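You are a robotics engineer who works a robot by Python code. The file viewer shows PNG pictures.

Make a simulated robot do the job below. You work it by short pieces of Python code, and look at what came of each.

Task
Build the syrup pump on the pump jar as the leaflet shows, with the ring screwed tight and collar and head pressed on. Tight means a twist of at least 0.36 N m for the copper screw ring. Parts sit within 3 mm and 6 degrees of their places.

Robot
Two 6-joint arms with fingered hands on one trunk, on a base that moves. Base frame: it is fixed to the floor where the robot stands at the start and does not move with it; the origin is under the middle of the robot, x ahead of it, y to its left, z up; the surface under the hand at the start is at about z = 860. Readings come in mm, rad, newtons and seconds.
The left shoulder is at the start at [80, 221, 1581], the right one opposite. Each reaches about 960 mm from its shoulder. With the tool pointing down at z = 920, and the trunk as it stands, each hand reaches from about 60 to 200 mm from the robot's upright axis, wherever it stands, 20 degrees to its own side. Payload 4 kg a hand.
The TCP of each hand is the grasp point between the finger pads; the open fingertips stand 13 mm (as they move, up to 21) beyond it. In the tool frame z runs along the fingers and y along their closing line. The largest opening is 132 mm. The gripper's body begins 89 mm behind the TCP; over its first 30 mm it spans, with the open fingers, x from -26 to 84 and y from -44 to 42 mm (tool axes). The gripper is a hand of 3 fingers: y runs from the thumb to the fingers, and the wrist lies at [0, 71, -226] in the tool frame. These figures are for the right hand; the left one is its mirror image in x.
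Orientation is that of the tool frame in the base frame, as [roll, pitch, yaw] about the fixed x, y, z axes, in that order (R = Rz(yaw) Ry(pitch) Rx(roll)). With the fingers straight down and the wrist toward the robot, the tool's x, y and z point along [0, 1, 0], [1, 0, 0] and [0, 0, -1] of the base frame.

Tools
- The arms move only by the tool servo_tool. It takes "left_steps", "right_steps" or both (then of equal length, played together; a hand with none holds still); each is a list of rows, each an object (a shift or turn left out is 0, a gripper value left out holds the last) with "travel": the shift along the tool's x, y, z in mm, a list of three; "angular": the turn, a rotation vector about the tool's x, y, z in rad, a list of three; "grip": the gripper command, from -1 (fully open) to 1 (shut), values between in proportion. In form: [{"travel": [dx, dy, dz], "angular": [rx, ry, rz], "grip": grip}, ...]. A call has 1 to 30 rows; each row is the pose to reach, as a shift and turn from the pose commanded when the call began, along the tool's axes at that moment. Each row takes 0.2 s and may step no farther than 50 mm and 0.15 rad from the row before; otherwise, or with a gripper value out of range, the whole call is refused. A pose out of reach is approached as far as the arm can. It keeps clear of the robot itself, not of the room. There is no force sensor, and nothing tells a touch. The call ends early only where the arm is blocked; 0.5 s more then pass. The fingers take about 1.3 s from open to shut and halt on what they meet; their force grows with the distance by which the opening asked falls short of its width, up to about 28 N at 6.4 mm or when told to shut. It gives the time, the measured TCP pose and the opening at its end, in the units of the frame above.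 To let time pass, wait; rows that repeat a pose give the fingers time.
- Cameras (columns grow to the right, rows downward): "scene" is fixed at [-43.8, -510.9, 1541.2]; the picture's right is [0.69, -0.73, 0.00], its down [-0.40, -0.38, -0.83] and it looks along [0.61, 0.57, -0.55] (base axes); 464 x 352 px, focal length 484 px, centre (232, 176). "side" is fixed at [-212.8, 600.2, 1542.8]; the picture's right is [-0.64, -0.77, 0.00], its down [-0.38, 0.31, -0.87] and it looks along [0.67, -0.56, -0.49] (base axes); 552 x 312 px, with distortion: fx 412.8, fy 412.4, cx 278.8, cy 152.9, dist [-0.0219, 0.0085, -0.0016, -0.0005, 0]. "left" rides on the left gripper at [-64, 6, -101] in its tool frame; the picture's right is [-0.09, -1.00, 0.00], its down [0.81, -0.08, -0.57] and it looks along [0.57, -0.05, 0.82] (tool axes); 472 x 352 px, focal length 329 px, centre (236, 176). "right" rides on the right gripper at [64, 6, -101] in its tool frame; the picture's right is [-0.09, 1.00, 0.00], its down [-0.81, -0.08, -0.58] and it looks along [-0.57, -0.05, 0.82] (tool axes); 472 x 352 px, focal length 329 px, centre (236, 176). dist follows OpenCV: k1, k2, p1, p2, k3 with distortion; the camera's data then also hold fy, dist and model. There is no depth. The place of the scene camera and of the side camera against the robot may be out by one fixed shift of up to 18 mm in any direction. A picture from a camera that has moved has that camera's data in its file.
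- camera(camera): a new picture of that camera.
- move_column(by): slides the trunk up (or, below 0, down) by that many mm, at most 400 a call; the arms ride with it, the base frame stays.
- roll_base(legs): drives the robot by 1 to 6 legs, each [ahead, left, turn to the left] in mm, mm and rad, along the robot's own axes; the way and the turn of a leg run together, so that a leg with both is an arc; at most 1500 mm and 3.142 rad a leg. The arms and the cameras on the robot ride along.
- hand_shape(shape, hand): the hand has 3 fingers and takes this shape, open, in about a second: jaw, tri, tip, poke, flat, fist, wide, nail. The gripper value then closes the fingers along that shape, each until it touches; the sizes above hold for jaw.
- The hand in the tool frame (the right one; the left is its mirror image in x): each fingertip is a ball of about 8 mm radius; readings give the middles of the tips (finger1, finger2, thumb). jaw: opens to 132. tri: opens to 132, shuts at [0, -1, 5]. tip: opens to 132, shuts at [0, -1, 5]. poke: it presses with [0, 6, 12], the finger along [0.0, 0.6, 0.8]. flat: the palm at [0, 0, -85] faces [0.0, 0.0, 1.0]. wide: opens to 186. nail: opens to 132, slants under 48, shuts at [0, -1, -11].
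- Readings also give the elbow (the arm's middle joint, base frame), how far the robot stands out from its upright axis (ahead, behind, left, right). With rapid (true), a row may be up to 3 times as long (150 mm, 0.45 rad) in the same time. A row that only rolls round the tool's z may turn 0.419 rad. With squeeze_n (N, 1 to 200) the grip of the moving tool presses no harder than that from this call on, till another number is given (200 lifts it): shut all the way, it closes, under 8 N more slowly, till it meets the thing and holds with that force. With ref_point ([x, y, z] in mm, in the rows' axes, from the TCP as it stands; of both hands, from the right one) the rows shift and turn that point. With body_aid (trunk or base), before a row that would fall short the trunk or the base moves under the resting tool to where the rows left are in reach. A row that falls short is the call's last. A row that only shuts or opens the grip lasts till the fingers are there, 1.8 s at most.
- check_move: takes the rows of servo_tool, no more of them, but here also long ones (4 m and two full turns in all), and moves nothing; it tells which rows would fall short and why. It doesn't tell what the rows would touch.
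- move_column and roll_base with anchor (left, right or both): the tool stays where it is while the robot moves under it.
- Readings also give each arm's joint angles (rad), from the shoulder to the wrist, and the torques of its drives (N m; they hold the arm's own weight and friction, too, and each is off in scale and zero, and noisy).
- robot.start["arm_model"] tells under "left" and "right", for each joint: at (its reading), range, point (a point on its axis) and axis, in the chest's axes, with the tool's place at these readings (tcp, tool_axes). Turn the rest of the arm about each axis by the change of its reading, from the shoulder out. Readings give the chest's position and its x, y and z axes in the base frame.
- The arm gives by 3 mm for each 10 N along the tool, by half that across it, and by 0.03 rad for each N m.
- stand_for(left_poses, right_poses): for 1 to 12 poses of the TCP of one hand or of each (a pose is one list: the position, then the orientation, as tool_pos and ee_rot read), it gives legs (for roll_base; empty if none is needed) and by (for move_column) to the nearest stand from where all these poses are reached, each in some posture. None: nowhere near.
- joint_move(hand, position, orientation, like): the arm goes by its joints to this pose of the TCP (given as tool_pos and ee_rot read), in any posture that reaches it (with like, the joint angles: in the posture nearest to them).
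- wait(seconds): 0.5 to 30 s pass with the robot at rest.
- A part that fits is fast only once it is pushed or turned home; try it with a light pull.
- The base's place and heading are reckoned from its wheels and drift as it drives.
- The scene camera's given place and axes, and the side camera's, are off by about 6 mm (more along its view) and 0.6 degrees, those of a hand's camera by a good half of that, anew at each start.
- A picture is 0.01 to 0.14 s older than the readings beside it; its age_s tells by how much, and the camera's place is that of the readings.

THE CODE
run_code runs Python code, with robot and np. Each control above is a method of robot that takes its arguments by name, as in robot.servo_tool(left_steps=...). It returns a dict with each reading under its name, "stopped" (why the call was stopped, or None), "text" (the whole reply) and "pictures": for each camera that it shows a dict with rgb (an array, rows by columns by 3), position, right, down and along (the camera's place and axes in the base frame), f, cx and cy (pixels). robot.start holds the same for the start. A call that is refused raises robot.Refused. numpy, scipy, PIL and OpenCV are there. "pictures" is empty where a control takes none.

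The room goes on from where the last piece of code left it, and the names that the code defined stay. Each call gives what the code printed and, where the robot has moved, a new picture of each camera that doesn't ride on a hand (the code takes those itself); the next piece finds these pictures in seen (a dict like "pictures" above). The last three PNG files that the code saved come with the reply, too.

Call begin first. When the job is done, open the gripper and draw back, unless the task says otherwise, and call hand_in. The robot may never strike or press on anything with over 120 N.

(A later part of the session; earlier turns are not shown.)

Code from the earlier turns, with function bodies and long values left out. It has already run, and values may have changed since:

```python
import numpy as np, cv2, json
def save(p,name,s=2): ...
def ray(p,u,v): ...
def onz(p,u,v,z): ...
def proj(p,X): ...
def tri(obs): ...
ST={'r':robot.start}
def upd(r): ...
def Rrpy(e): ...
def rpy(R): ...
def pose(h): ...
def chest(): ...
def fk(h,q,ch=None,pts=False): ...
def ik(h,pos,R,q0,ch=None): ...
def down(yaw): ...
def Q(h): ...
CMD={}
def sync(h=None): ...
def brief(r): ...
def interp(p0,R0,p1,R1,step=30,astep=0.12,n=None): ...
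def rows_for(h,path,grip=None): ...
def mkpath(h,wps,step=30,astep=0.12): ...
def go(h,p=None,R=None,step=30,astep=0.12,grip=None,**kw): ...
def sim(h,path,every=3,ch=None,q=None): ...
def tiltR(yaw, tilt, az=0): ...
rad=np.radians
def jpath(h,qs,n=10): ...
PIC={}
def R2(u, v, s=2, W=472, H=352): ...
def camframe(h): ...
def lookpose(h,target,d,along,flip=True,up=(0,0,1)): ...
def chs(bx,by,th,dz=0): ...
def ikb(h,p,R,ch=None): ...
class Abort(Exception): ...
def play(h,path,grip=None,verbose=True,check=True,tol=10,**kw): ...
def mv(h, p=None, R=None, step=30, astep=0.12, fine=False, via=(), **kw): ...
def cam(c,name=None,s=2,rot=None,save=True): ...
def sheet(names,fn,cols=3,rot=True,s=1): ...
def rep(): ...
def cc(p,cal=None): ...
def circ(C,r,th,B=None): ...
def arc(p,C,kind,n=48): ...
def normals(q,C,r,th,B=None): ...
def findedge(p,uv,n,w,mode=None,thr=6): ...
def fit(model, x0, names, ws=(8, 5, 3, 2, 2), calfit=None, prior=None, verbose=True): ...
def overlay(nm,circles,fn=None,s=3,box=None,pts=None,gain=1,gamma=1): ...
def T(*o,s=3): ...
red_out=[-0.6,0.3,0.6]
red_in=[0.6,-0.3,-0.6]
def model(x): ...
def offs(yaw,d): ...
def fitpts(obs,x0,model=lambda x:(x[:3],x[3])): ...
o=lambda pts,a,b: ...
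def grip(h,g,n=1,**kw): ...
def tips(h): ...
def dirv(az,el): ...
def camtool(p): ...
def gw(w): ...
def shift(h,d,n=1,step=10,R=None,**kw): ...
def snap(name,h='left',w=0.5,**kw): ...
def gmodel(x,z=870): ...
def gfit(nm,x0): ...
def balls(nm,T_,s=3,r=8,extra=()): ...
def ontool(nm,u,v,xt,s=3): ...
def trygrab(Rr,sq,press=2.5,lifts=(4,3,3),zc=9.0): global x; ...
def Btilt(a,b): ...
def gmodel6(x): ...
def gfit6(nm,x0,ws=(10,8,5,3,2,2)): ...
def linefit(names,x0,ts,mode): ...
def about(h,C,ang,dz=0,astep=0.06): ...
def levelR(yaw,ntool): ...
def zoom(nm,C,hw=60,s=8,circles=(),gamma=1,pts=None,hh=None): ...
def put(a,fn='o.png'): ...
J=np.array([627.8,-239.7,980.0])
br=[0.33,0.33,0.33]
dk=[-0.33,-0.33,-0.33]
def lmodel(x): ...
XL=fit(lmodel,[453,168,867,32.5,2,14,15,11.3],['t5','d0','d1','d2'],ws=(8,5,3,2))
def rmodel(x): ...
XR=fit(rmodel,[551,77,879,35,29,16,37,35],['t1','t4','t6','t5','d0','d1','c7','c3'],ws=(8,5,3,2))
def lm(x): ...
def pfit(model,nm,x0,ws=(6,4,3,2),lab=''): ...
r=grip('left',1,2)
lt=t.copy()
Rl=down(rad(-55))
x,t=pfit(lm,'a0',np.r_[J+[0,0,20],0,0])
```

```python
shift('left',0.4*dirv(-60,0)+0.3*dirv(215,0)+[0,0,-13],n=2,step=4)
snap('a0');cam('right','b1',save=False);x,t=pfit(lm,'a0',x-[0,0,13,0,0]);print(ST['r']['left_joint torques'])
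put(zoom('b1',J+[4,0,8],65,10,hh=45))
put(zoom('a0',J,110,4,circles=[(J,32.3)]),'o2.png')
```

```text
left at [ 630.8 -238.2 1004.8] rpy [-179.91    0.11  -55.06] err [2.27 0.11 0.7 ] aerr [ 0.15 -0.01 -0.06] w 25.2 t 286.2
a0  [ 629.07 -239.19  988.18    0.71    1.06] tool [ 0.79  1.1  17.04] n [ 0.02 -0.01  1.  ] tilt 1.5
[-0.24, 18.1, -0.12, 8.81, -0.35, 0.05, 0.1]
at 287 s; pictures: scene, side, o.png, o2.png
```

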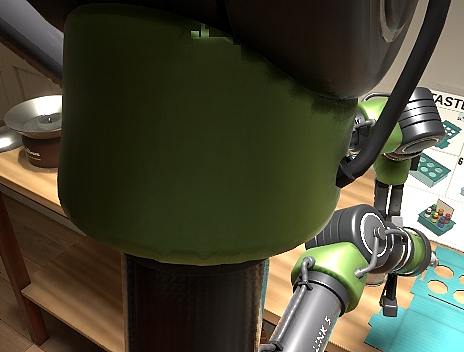

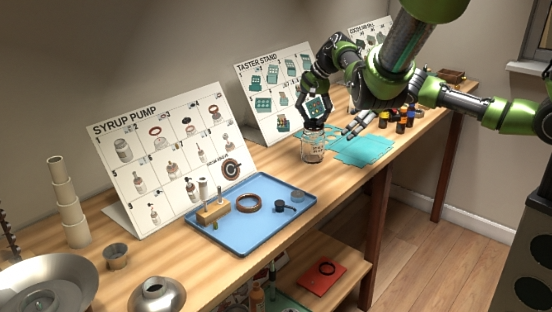

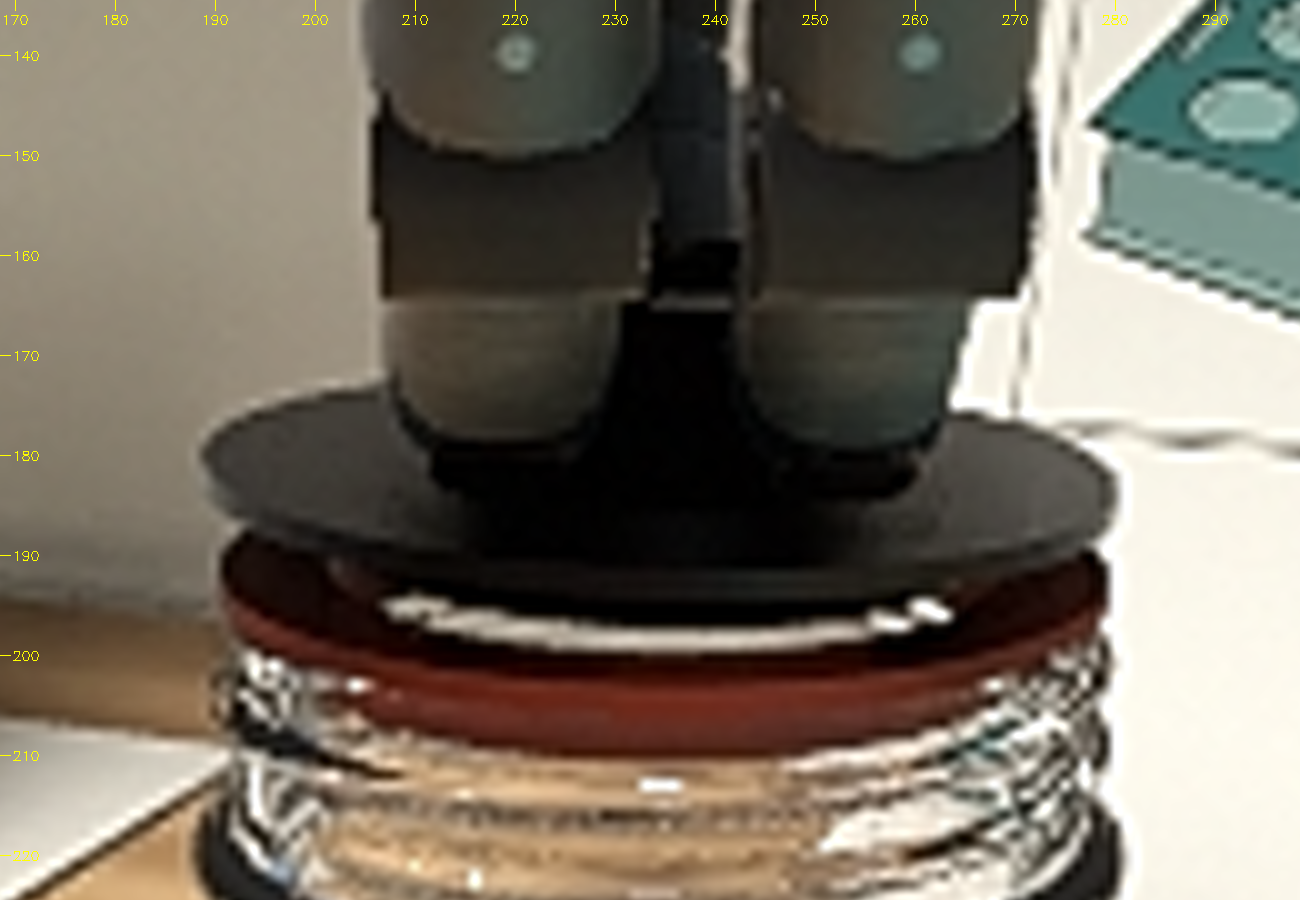

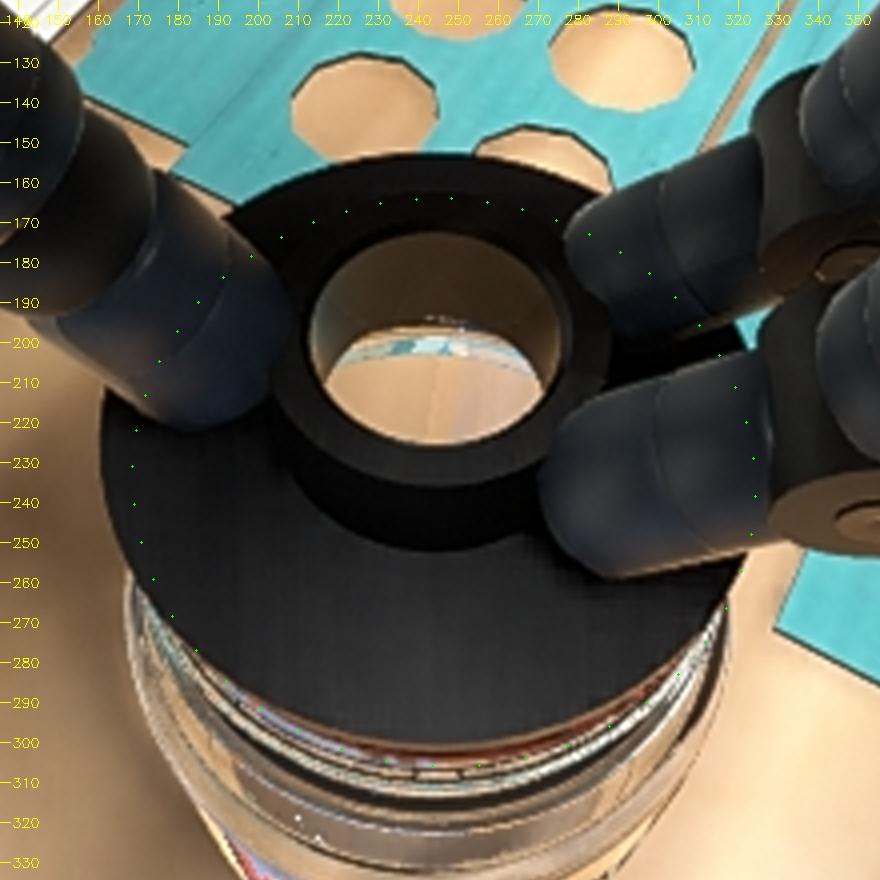

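```python
shift('left',0.3*dirv(-60,0)+[0,0,-4.8],n=2,step=1.6)
snap('a0');cam('right','b1',save=False);print(ST['r']['left_joint torques'])
grip('left',gw(48));grip('left',gw(48),2)
shift('left',[0,0,30],step=8)
snap('a1');cam('right','b0',save=False);x,t=pfit(lm,'a1',np.r_[J+[0,0,2],0,0])
put(np.hstack([zoom('b1',J+[4,0,8],65,7,hh=45),zoom('b0',J+[4,0,8],65,7,hh=45)]))
put(zoom('a1',J,110,4),'o2.png')
```

```text
left at [ 631.  -238.5 1000.6] rpy [-179.91    0.    -55.06] err [2.32 0.07 1.3 ] aerr [ 0.05 -0.07 -0.06] w 24.4 t 287.8
[-0.38, 18.78, -0.07, 8.92, -0.38, 0.15, 0.0]
left at [ 631.4 -239.1 1031.4] rpy [-179.91    0.    -55.06] err [ 2.72 -0.53  2.1 ] aerr [ 0.05 -0.07 -0.06] w 47.4 t 291.3
a1  [ 628.82 -237.78  983.17   -0.06    0.28] tool [ 0.04  1.08 47.7 ] n [0.01 0.   1.  ] tilt 0.3
at 292 s; pictures: scene, side, o.png, o2.png
```

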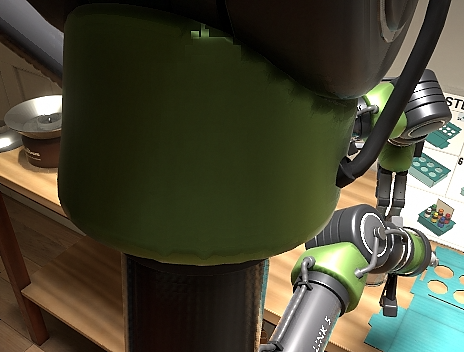

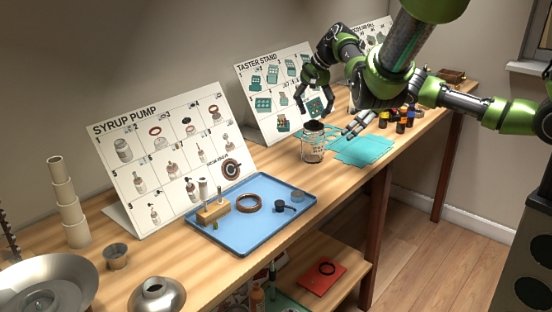

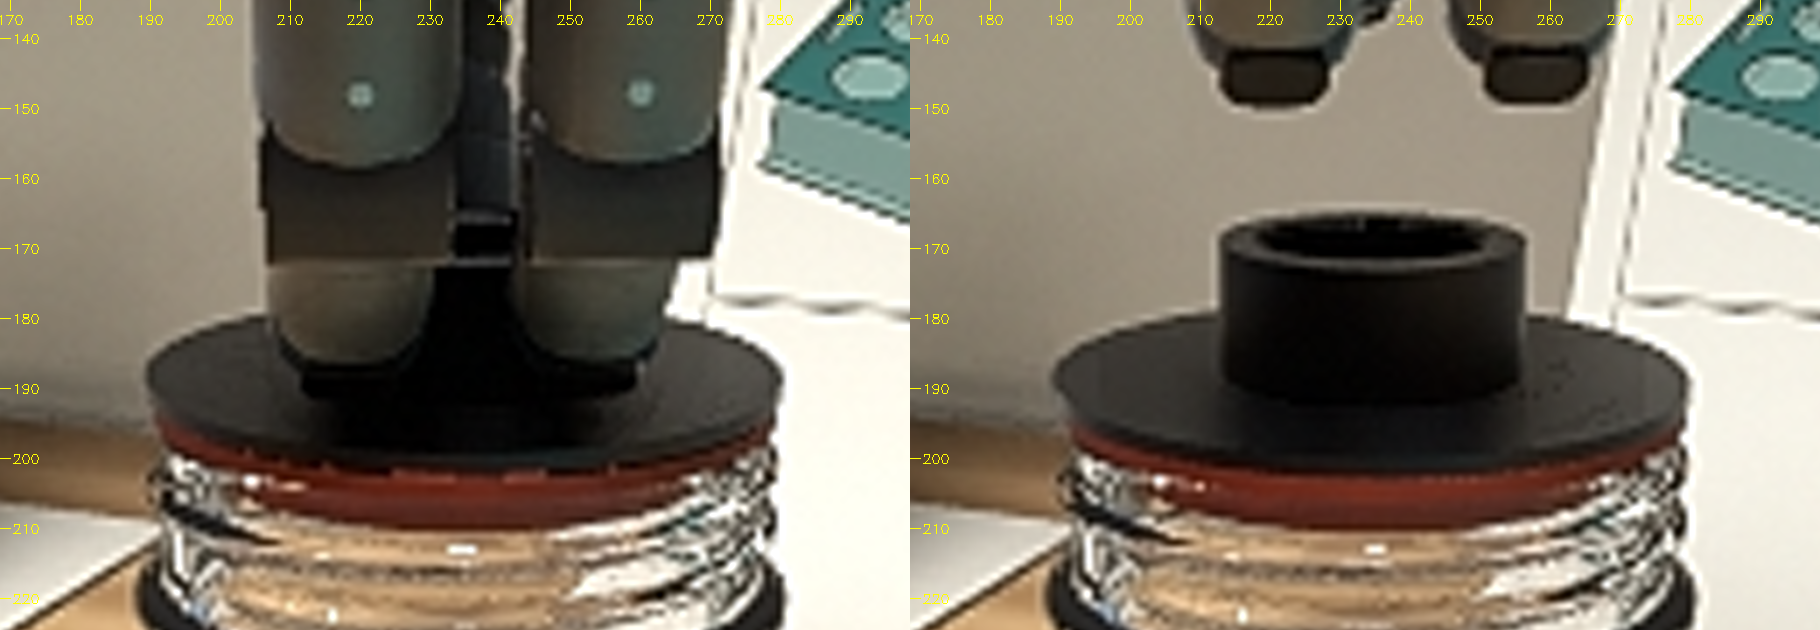

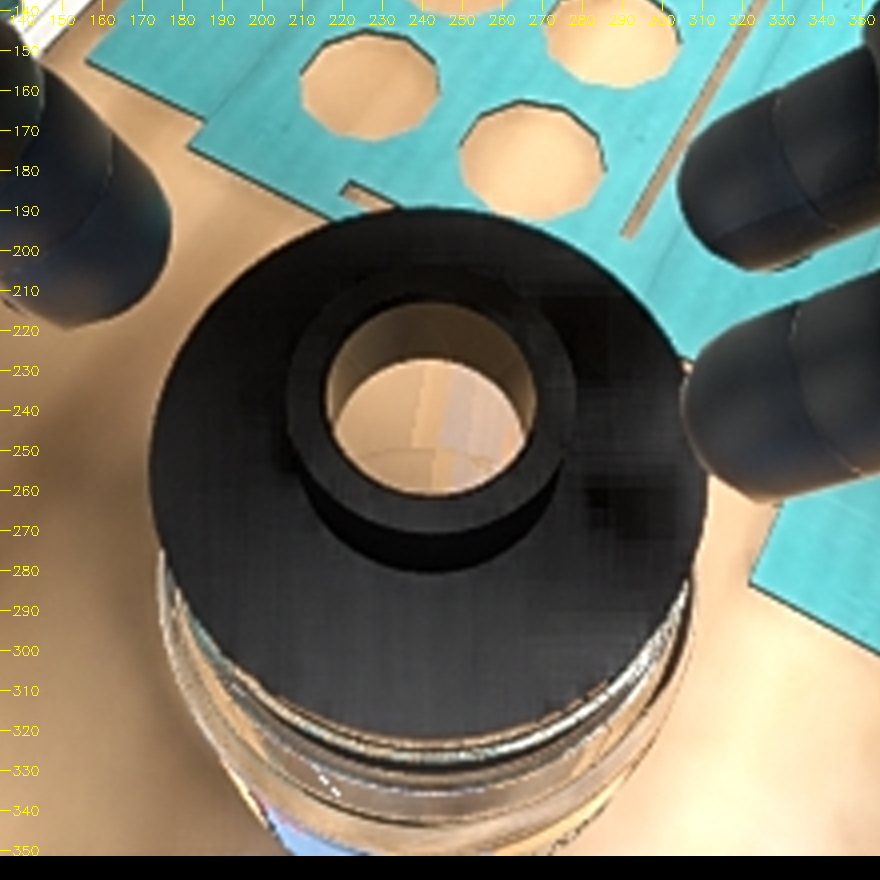

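```python
def rm(x):
    B=Btilt(*x[3:5]) if len(x)>3 else np.eye(3);C=np.array(x[:3]);n=B[:,2]
    return [(C,34.07,(-70,70),red_out,None,B),(C,29.0,'near',red_in,None,B),(C-15.8*n,36.28,(130,230),red_out,None,B),(C-15.8*n,34.4,(-50,50),red_in,None,B)]
Rl=down(rad(-82))
mv('left',[580,-100,1040],down(rad(-70)))
grip('left',gw(86),squeeze_n=30)
mv('left',[552.5,70,960],Rl);mv('left',[552.5,76.8,905],Rl,step=12)
snap('a0');x,t=pfit(rm,'a0',XR[:3])
shift('left',Rl@(t-[0,0.3,10]),n=2,step=4)
snap('a0');x,t=pfit(rm,'a0',x)
put(overlay('a0',rm(x),s=3,gamma=0.8))
```

```text
left at [ 579.4 -100.1 1040. ] rpy [179.98  -0.06 -69.56] err [-0.6 -0.1  0. ] aerr [-0.06  0.    0.44] w 47.4 t 293.5
left at [553.1  72.3 958.1] rpy [-179.91    0.29  -82.16] err [ 0.6  2.3 -1.9] aerr [ 0.3  -0.05 -0.16] w 86.6 t 296.7
left at [551.1  74.2 908.8] rpy [179.85  -0.4  -82.1 ] err [-1.4 -2.6  3.8] aerr [-0.42  0.09 -0.11] w 86.6 t 298.2
a0  [551.8   75.98 879.62] tool [-0.74 -2.31 28.51]
left at [555.   76.1 888.2] rpy [179.85  -0.4  -82.1 ] err [ 0.02 -1.8   1.71] aerr [-0.42  0.09 -0.11] w 86.6 t 300.4
a0  [553.61  75.21 879.83] tool [0.62 0.58 8.7 ]
at 301 s; pictures: scene, side, o.png
```

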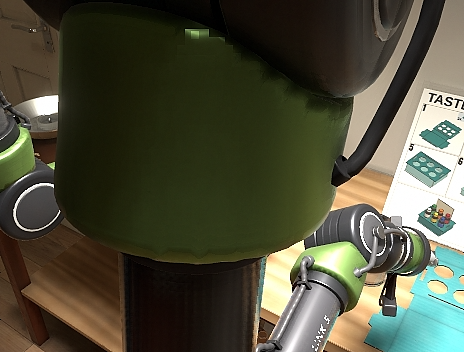

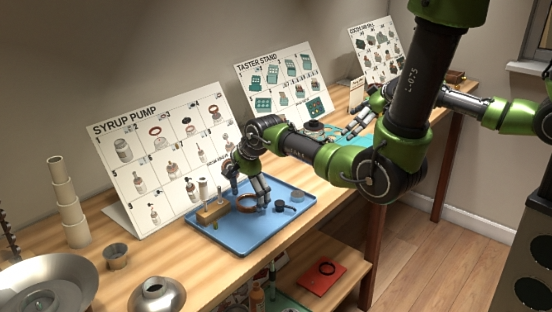

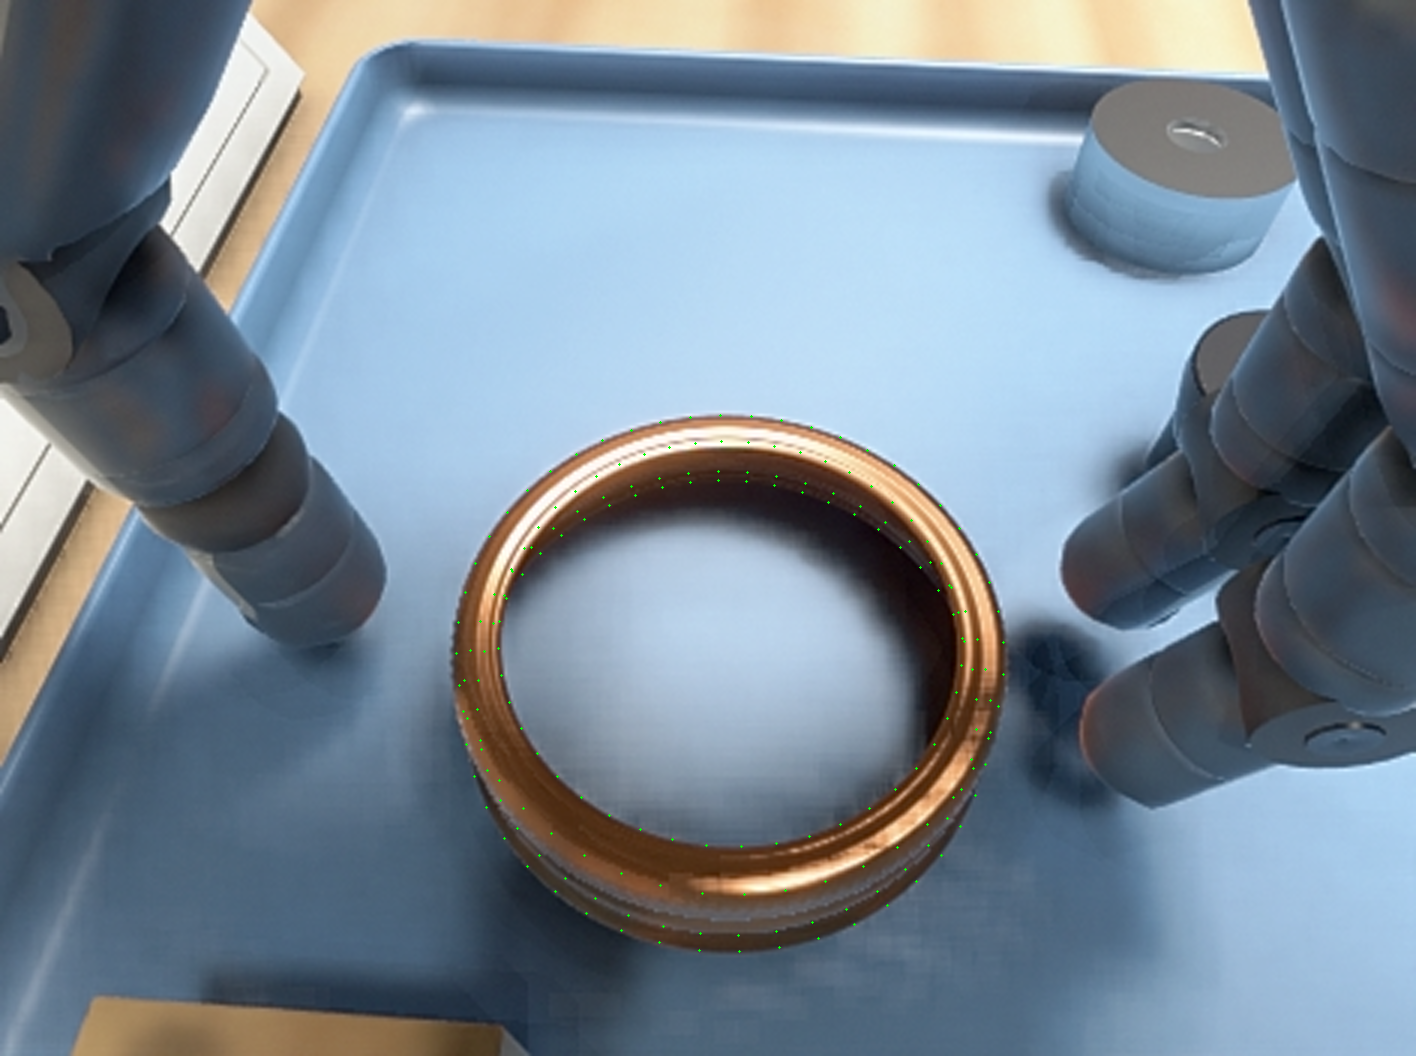

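```python
shift('left',Rl@np.array([0.6,0.2,8.6]),n=3,step=3)
snap('a0');x,t=pfit(rm,'a0',x);print(ST['r']['left_joint torques'])
r=grip('left',1,squeeze_n=10);r=grip('left',1,2);print(r['left_gripper_width'],tips('left').tolist())
snap('a1');x,t=pfit(rm,'a1',np.r_[x,0,0])
shift('left',[0,0,10],step=4)
snap('a2');x,t=pfit(rm,'a2',x+[0,0,9,0,0])
snap('a3',w=2);x,t=pfit(rm,'a3',x)
put(np.hstack([overlay('a1',[],s=2,gamma=0.8),overlay('a3',rm(x),s=2,gamma=0.8)]))
for y in (30,20,10,0,-90,-100,-110):
    print(y,[ (np.round(ikb('left',J+[0,0,5],down(rad(y)),(chest()[0]+[0,0,dz],chest()[1]))[0][[3,5,6]],2).tolist(),round(float(ikb('left',J+[0,0,5],down(rad(y)),(chest()[0]+[0,0,dz],chest()[1]))[1]),1)) for dz in (0,-30,-60)])
```

```text
left at [553.7  75.7 879.5] rpy [179.85  -0.4  -82.1 ] err [-1.16 -1.58  1.61] aerr [-0.42  0.09 -0.11] w 86.6 t 301.9
a0  [551.36  76.21 877.84] tool [-0.22  0.52  0.11]
[-0.24, 9.14, 0.13, 8.71, -0.03, 0.49, 0.05]
64.7 [[-12.3, 39.7, 4.6], [12.0, 40.1, 5.9], [-0.2, -42.2, 4.2]]
a1  [551.79  76.1  878.19  -0.18  -0.12] tool [-0.05  0.1  -0.24] n [-0.  0.  1.] tilt 0.2
left at [554.   73.9 889.3] rpy [179.85  -0.4  -82.1 ] err [-0.86 -3.38  1.41] aerr [-0.42  0.09 -0.11] w 64.7 t 306.1
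a2  [553.81  74.76 888.86  -0.25  -0.14] tool [ 0.03  0.06 -0.07] n [-0.    0.01  1.  ] tilt 0.3
a3  [553.92  74.85 888.85  -0.26  -0.16] tool [ 0.03  0.06 -0.06] n [-0.    0.01  1.  ] tilt 0.3
30 [([0.21, -1.77, -0.47], 20.1), ([0.21, -1.84, -0.49], 11.8), ([0.21, -1.9, -0.51], 4.2)]
20 [([0.21, -1.73, -0.61], 16.2), ([0.21, -1.8, -0.64], 7.8), ([0.21, -1.86, -0.66], 0.1)]
10 [([0.21, -1.68, -0.75], 11.3), ([0.21, -1.74, -0.78], 2.8), ([0.5, -1.92, -0.88], 0.0)]
0 [([0.21, -1.62, -0.89], 5.7), ([0.43, -1.77, -0.98], 0.0), ([0.64, -1.89, -1.06], 0.0)]
-90 [([1.15, -1.05, -2.49], 0.0), ([1.23, -1.14, -2.53], 0.0), ([1.31, -1.21, -2.56], 0.0)]
-100 [([1.18, -1.0, -2.71], 0.0), ([1.26, -1.08, -2.74], 0.0), ([1.34, -1.16, -2.76], 0.0)]
-110 [([1.19, -0.97, -2.94], 0.0), ([1.28, -1.05, -2.95], 0.0), ([1.35, -1.13, -2.96], 0.0)]
at 309 s; pictures: scene, side, o.png
```

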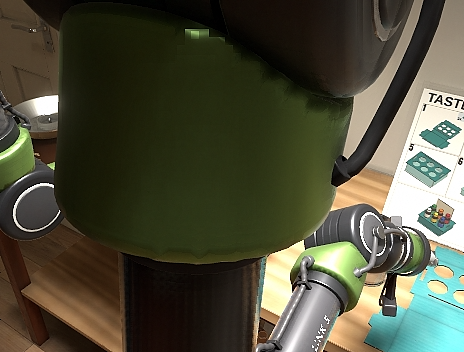

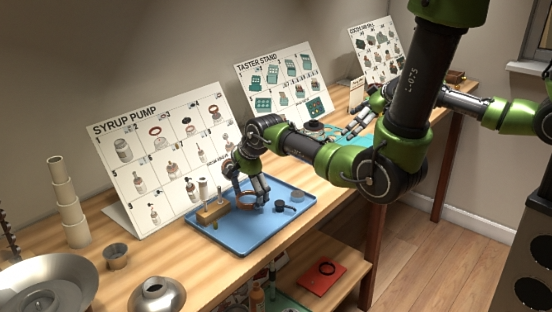

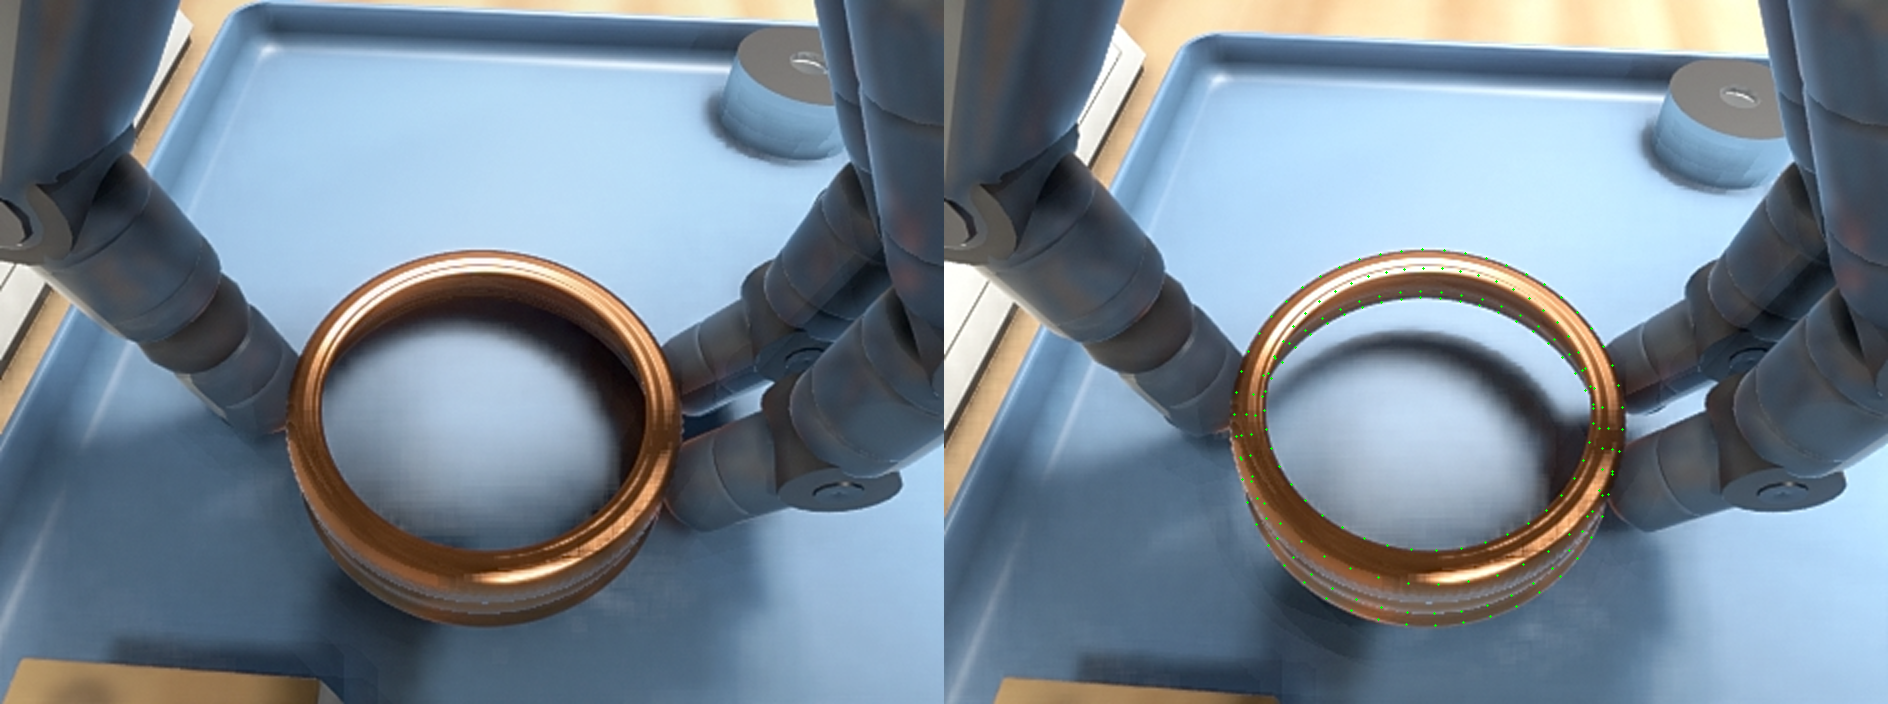

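```python
rt=t.copy();Rl=down(rad(-58))
mv('left',[560,40,1000],down(rad(-75)),step=20)
mv('left',[580,-80,1040],down(rad(-65)),step=25)
r=upd(robot.move_column(by=-35,anchor='both'));brief(r);sync()
mv('left',J+[0.5,0.8,55],Rl,step=25)
mv('left',J+[0.5,0.8,27],Rl,step=8)
snap('a0');cam('right','b0',save=False)
x,t=pfit(rm,'a0',np.r_[J+[0,0,27],0,0]);xl,tl=pfit(lambda x:lm(x)[1:],'a0',J+[0,0,2.5])
put(zoom('b0',J+[4,0,8],65,10,hh=45))
put(zoom('a0',J,120,4,circles=lm(xl),gamma=0.6),'o2.png')
```

```text
left at [560.4  41.6 999.6] rpy [-179.79    0.11  -75.  ] err [ 0.4  1.6 -0.4] aerr [ 0.16 -0.17 -0.  ] w 64.7 t 310.4
left at [ 578.4  -80.4 1041. ] rpy [179.62   0.17 -65.03] err [-1.6 -0.4  1. ] aerr [-0.    0.41 -0.03] w 64.7 t 312.1
t=313.4 stopped=None
 left: [ 578.3  -80.2 1041.4] rpy [179.62   0.11 -65.03] w=64.7 q=[-0.37  0.26  0.    1.78 -0.48 -1.52 -2.44]
 right: [ 529.5 -298.4 1011.2] rpy [-174.58   42.46 -142.04] w=132.0 q=[-0.26 -0.28  0.    2.09 -0.61 -0.96 -1.52]
left at [ 630.6 -239.4 1033.4] rpy [-179.97    0.34  -58.16] err [ 2.3 -0.5 -1.6] aerr [ 0.31  0.15 -0.16] w 64.7 t 315.3
left at [ 626.  -238.2 1007.6] rpy [-179.74   -0.46  -57.58] err [-2.3  0.7  0.6] aerr [-0.25 -0.47  0.42] w 64.7 t 316.8
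a0  [ 626.61 -238.89 1007.63    0.06   -0.61] tool [-0.02 -0.03 -0.05] n [-0.01 -0.    1.  ] tilt 0.7
a0  [ 629.81 -239.43  982.14] tool [ 1.97 -2.31 25.47]
at 317 s; pictures: scene, side, o.png, o2.png
```

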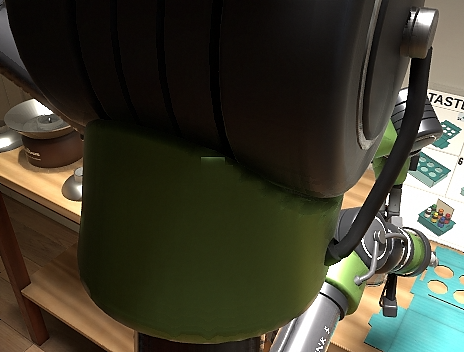

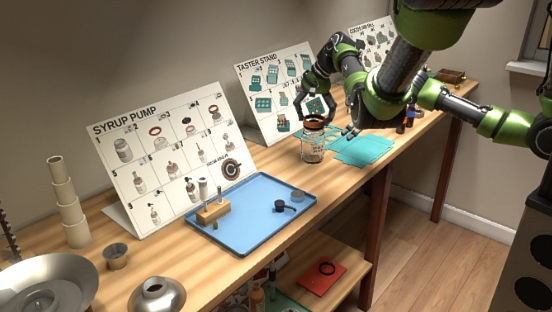

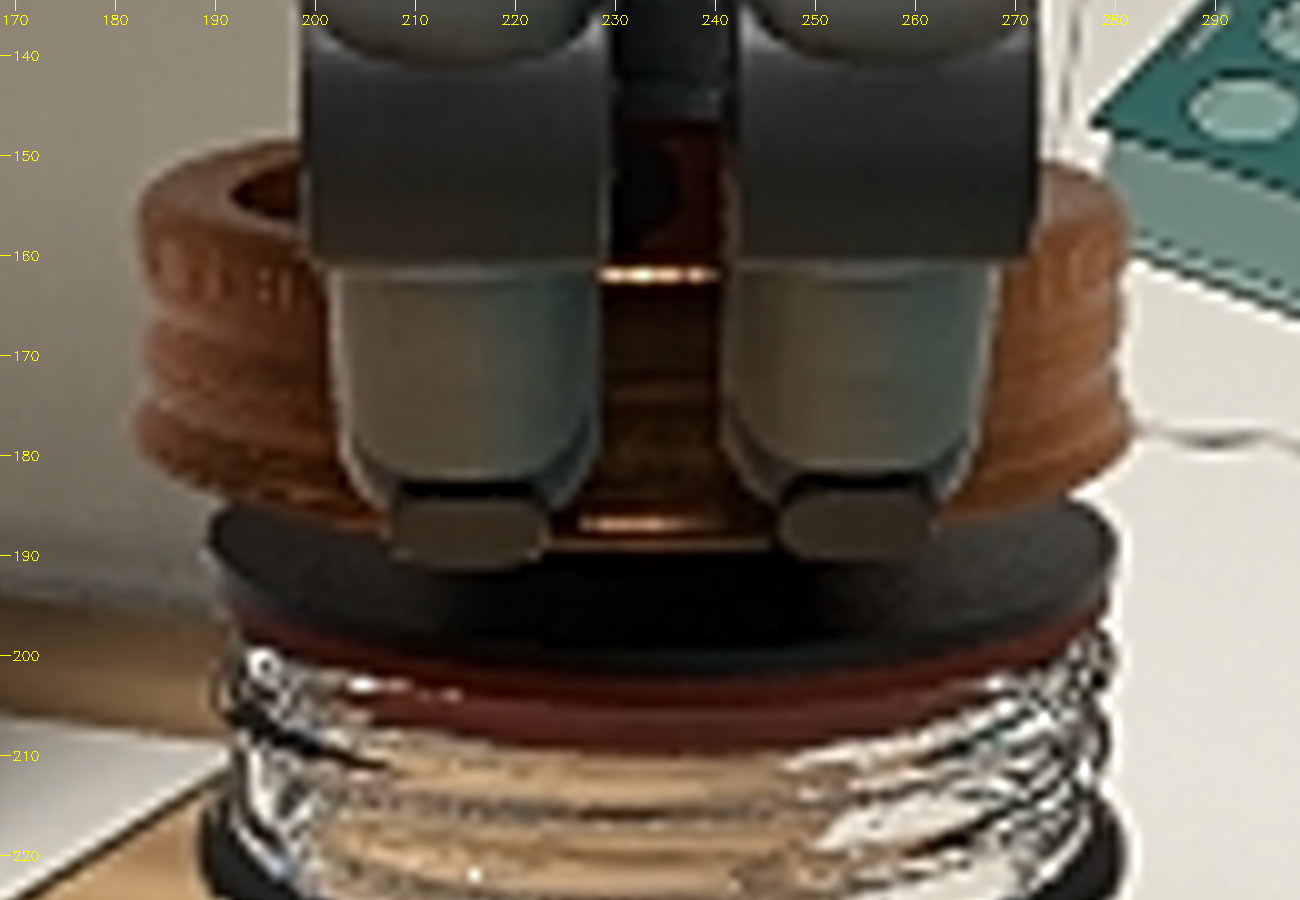

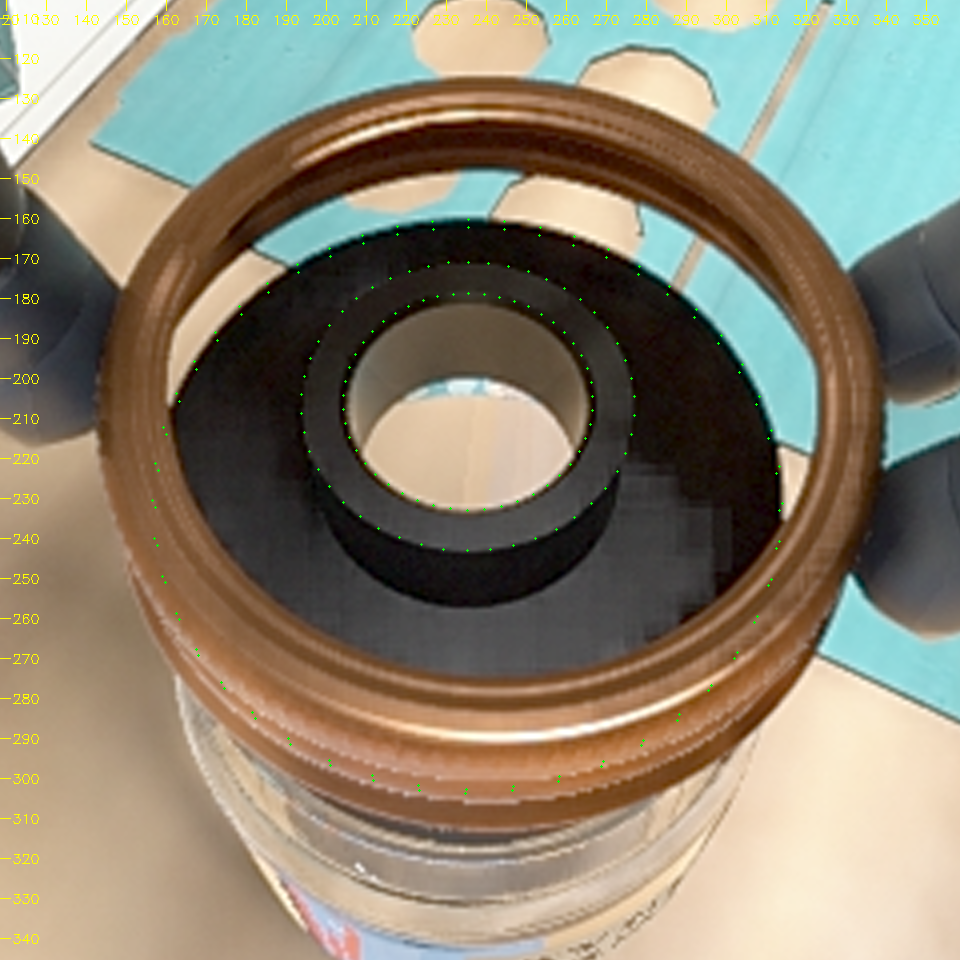

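```python
def lm2(x):
    m=lm(x);return [(m[0][0],33.0,(-60,60),br),m[2],m[3],(np.array(x[:3])+[0,0,13.3],11.2,(-70,70),dk)]
for k in range(4):
    R_=CMD['left'][1]
    shift('left',R_@np.array([tl[0],tl[1],0])+[0,0,-5 if k==0 else 0],n=3,verbose=False)
    snap('a0');xl,tl=pfit(lambda x:lm(x)[2:]+[(np.array(x[:3])+[0,0,-1.65],33.0,(-70,70),br)] if False else lm(x)[1:],'a0',xl)
    if np.hypot(*tl[:2])<0.45: break
cam('right','b0',save=False)
put(zoom('b0',J+[4,0,8],65,10,hh=45))
put(zoom('a0',J,120,4,circles=lm(xl),gamma=0.6),'o2.png')
```

```text
a0  [ 630.19 -238.4   982.74] tool [ 0.75  0.32 20.64]
a0  [ 630.33 -238.73  981.98] tool [ 0.85  0.42 21.38]
a0  [ 630.54 -238.81  978.05] tool [ 0.83 -0.14 25.09]
a0  [ 628.2  -235.53  987.12] tool [-3.45  0.33 16.09]
at 323 s; pictures: scene, side, o.png, o2.png
```

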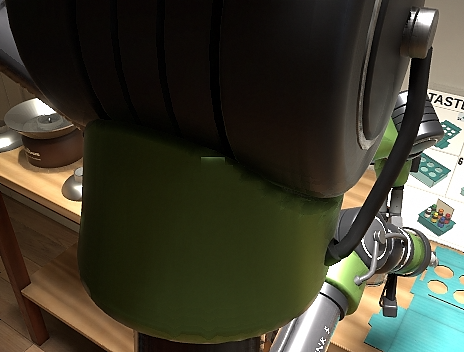

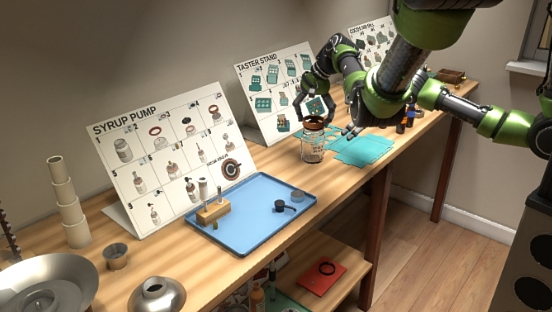

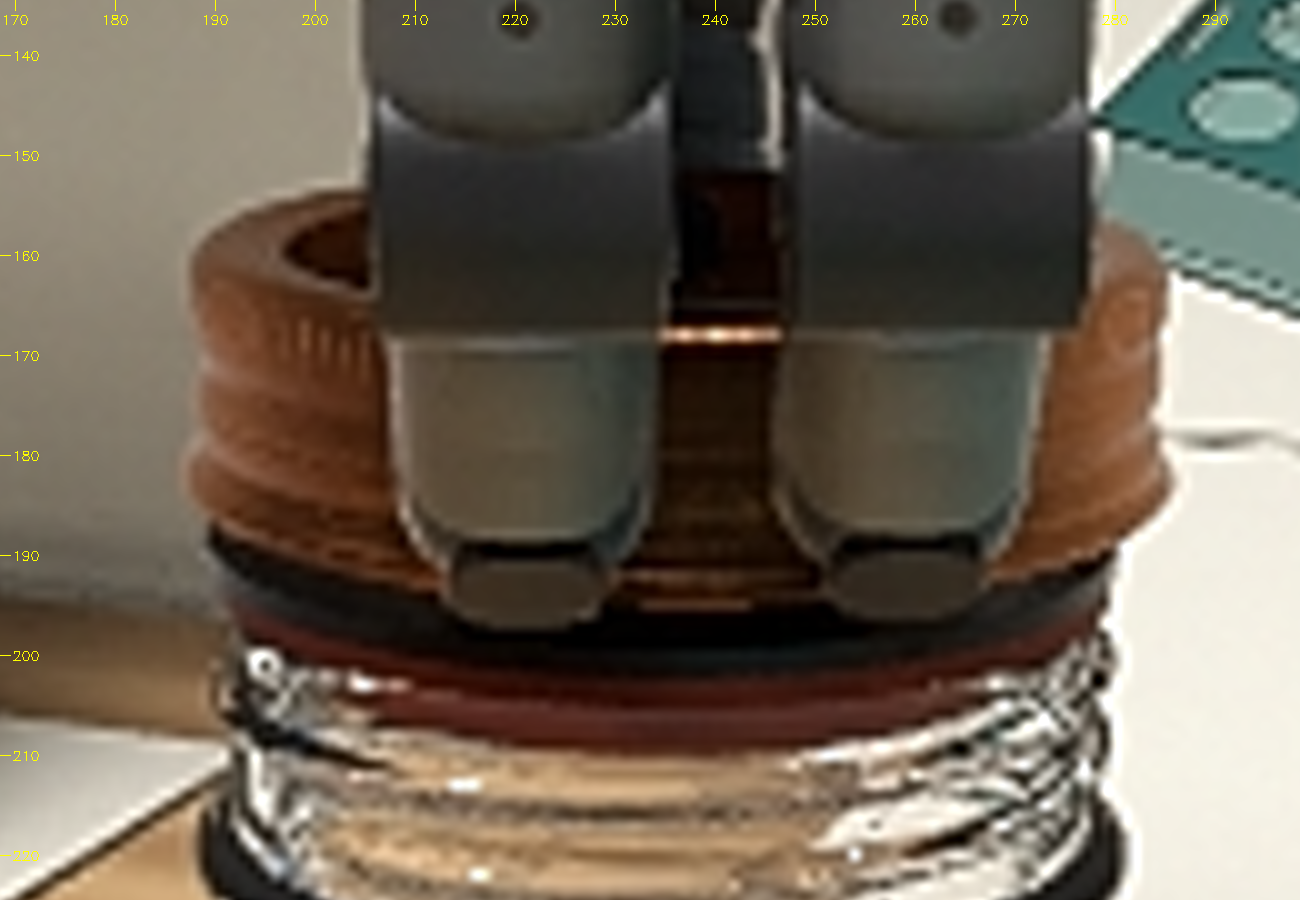

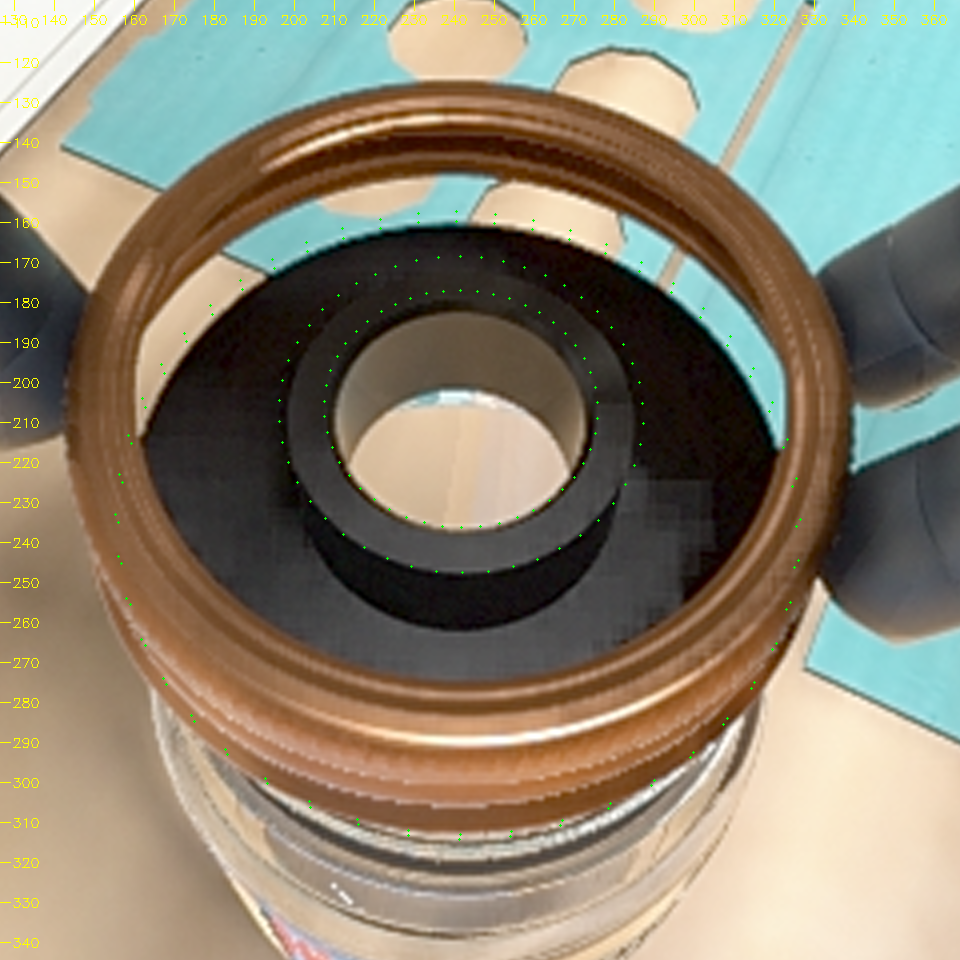

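```python
xl,tl=pfit(lm2,'a0',[629.5,-238.5,982.5])
R_=CMD['left'][1]
shift('left',R_@np.array([-1.3,tl[1],0]),n=3,verbose=False)
snap('a0');xl,tl=pfit(lm2,'a0',xl);cam('right','b0',save=False)
put(zoom('b0',J+[4,0,8],65,10,hh=35))
```

```text
a0  [ 629.22 -236.97  983.06] tool [-1.71  0.25 20.17]
a0  [ 628.7  -238.18  982.57] tool [-0.81 -0.24 19.44]
at 324 s; pictures: scene, side, o.png
```

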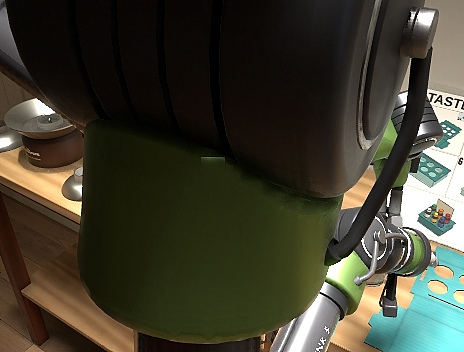

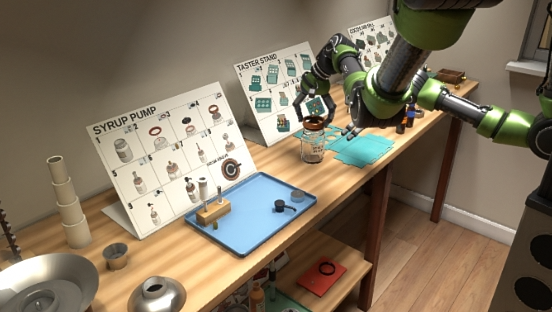

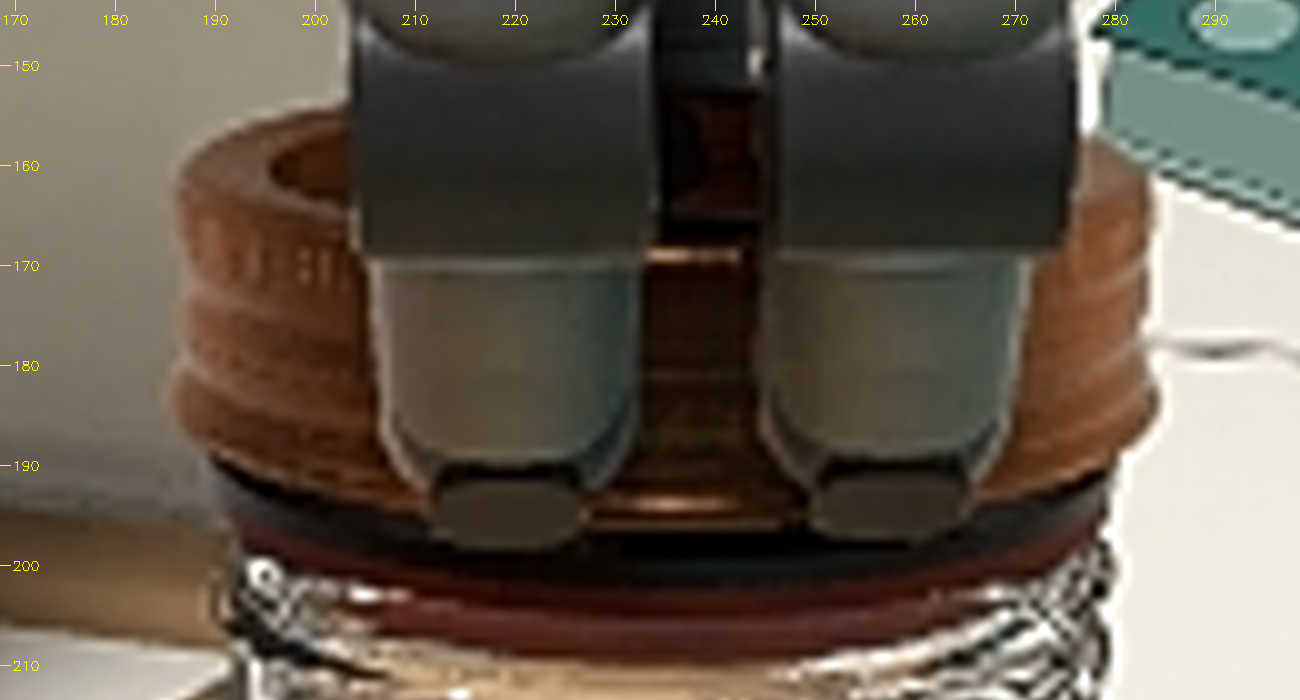

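```python
def tq(h='left'): return np.array(ST['r'][h+'_joint torques'])
def lm3(x):
    m=lm(x);return [m[2],m[3],(np.array(x[:3])+[0,0,13.3],11.2,(-70,70),dk),(np.array(x[:3]),16.1,(130,230),None)]
last=tl[2]
for k in range(9):
    shift('left',[0,0,-2],n=2,verbose=False)
    snap('a0');xl,tl=pfit(lm3,'a0',xl);xr_,tr=pfit(rm,'a0',np.r_[camtool(PIC['a0'])[0],0,0]);print('   cmd',round(CMD['left'][0][2],1),tq())
    if last-tl[2]<0.9 or abs(tr[2])>1: break
    last=tl[2]
cam('right','b0',save=False)
put(zoom('b0',J+[4,0,8],65,10,hh=45))
put(zoom('a0',J,120,4,circles=lm3(xl),gamma=0.6),'o2.png')
```

```text
a0  [ 629.02 -237.96  982.09] tool [-1.02 -0.03 17.67]
a0  [ 629.41 -238.72  999.86    0.07   -0.55] tool [-0.05 -0.02 -0.09] n [-0.01 -0.    1.  ] tilt 0.6
   cmd 1000.0 [-0.46 18.17  0.59  8.97 -0.32  0.14  0.03]
a0  [ 629.15 -238.78  983.37] tool [-1.11  0.22 15.93]
a0  [ 629.74 -239.47  999.47    0.09   -0.65] tool [-0.06 -0.   -0.16] n [-0.01 -0.    1.  ] tilt 0.8
   cmd 998.0 [-0.17 18.23  0.36  8.75 -0.39  0.15  0.07]
a0  [ 627.96 -238.67  983.54] tool [-0.95  0.55 13.69]
a0  [ 628.85 -239.09  997.29    0.03   -0.68] tool [-0.01 -0.04 -0.05] n [-0.01 -0.    1.  ] tilt 0.8
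   cmd 996.0 [-0.84 18.31  0.35  8.96 -0.39  0.13  0.12]
a0  [ 629.32 -238.2   984.49] tool [-0.9   0.09 11.72]
a0  [ 629.77 -238.82  996.3    -0.03   -0.68] tool [-0.02 -0.02 -0.08] n [-0.01  0.    1.  ] tilt 0.8
   cmd 994.0 [-0.97 18.76  0.13  8.51 -0.44  0.07  0.1 ]
a0  [ 628.27 -238.68  981.98] tool [-1.2   0.18 10.1 ]
a0  [ 629.   -239.53  992.21    0.15   -0.73] tool [-0.02 -0.02 -0.12] n [-0.01 -0.    1.  ] tilt 0.9
   cmd 992.0 [-0.58 18.1   0.31  9.01 -0.39  0.19  0.02]
a0  [ 629.22 -237.33  982.58] tool [-0.49  0.25  8.16]
a0  [ 629.63 -237.52  990.94    0.21   -0.52] tool [-0.06 -0.02 -0.19] n [-0.01 -0.    1.  ] tilt 0.6
   cmd 990.0 [-0.59 18.23  0.41  8.45 -0.39  0.21  0.09]
a0  [ 629.53 -237.68  982.19] tool [-0.59 -0.96  6.41]
a0  [ 628.99 -238.62  988.75   -0.16   -0.6 ] tool [-0.03 -0.02 -0.15] n [-0.01  0.    1.  ] tilt 0.7
   cmd 988.0 [-0.34 18.04  0.08  8.72 -0.36  0.17  0.07]
a0  [ 629.82 -239.28  982.32] tool [-0.79 -0.93  5.31]
a0  [ 629.48 -240.33  988.06    0.31   -0.13] tool [-0.04 -0.12 -0.43] n [-0.   -0.01  1.  ] tilt 0.4
   cmd 986.0 [-0.75 16.9   0.51  8.18 -0.11  0.18  0.18]
a0  [ 630.08 -237.99  983.07] tool [-0.94 -1.13  4.78]
a0  [ 629.76 -239.19  988.59   -0.04   -0.06] tool [-0.03 -0.24 -0.73] n [-0.  0.  1.] tilt 0.1
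   cmd 984.0 [-0.86 15.23  0.32  6.98  0.11  0.07  0.08]
at 334 s; pictures: scene, side, o.png, o2.png
```

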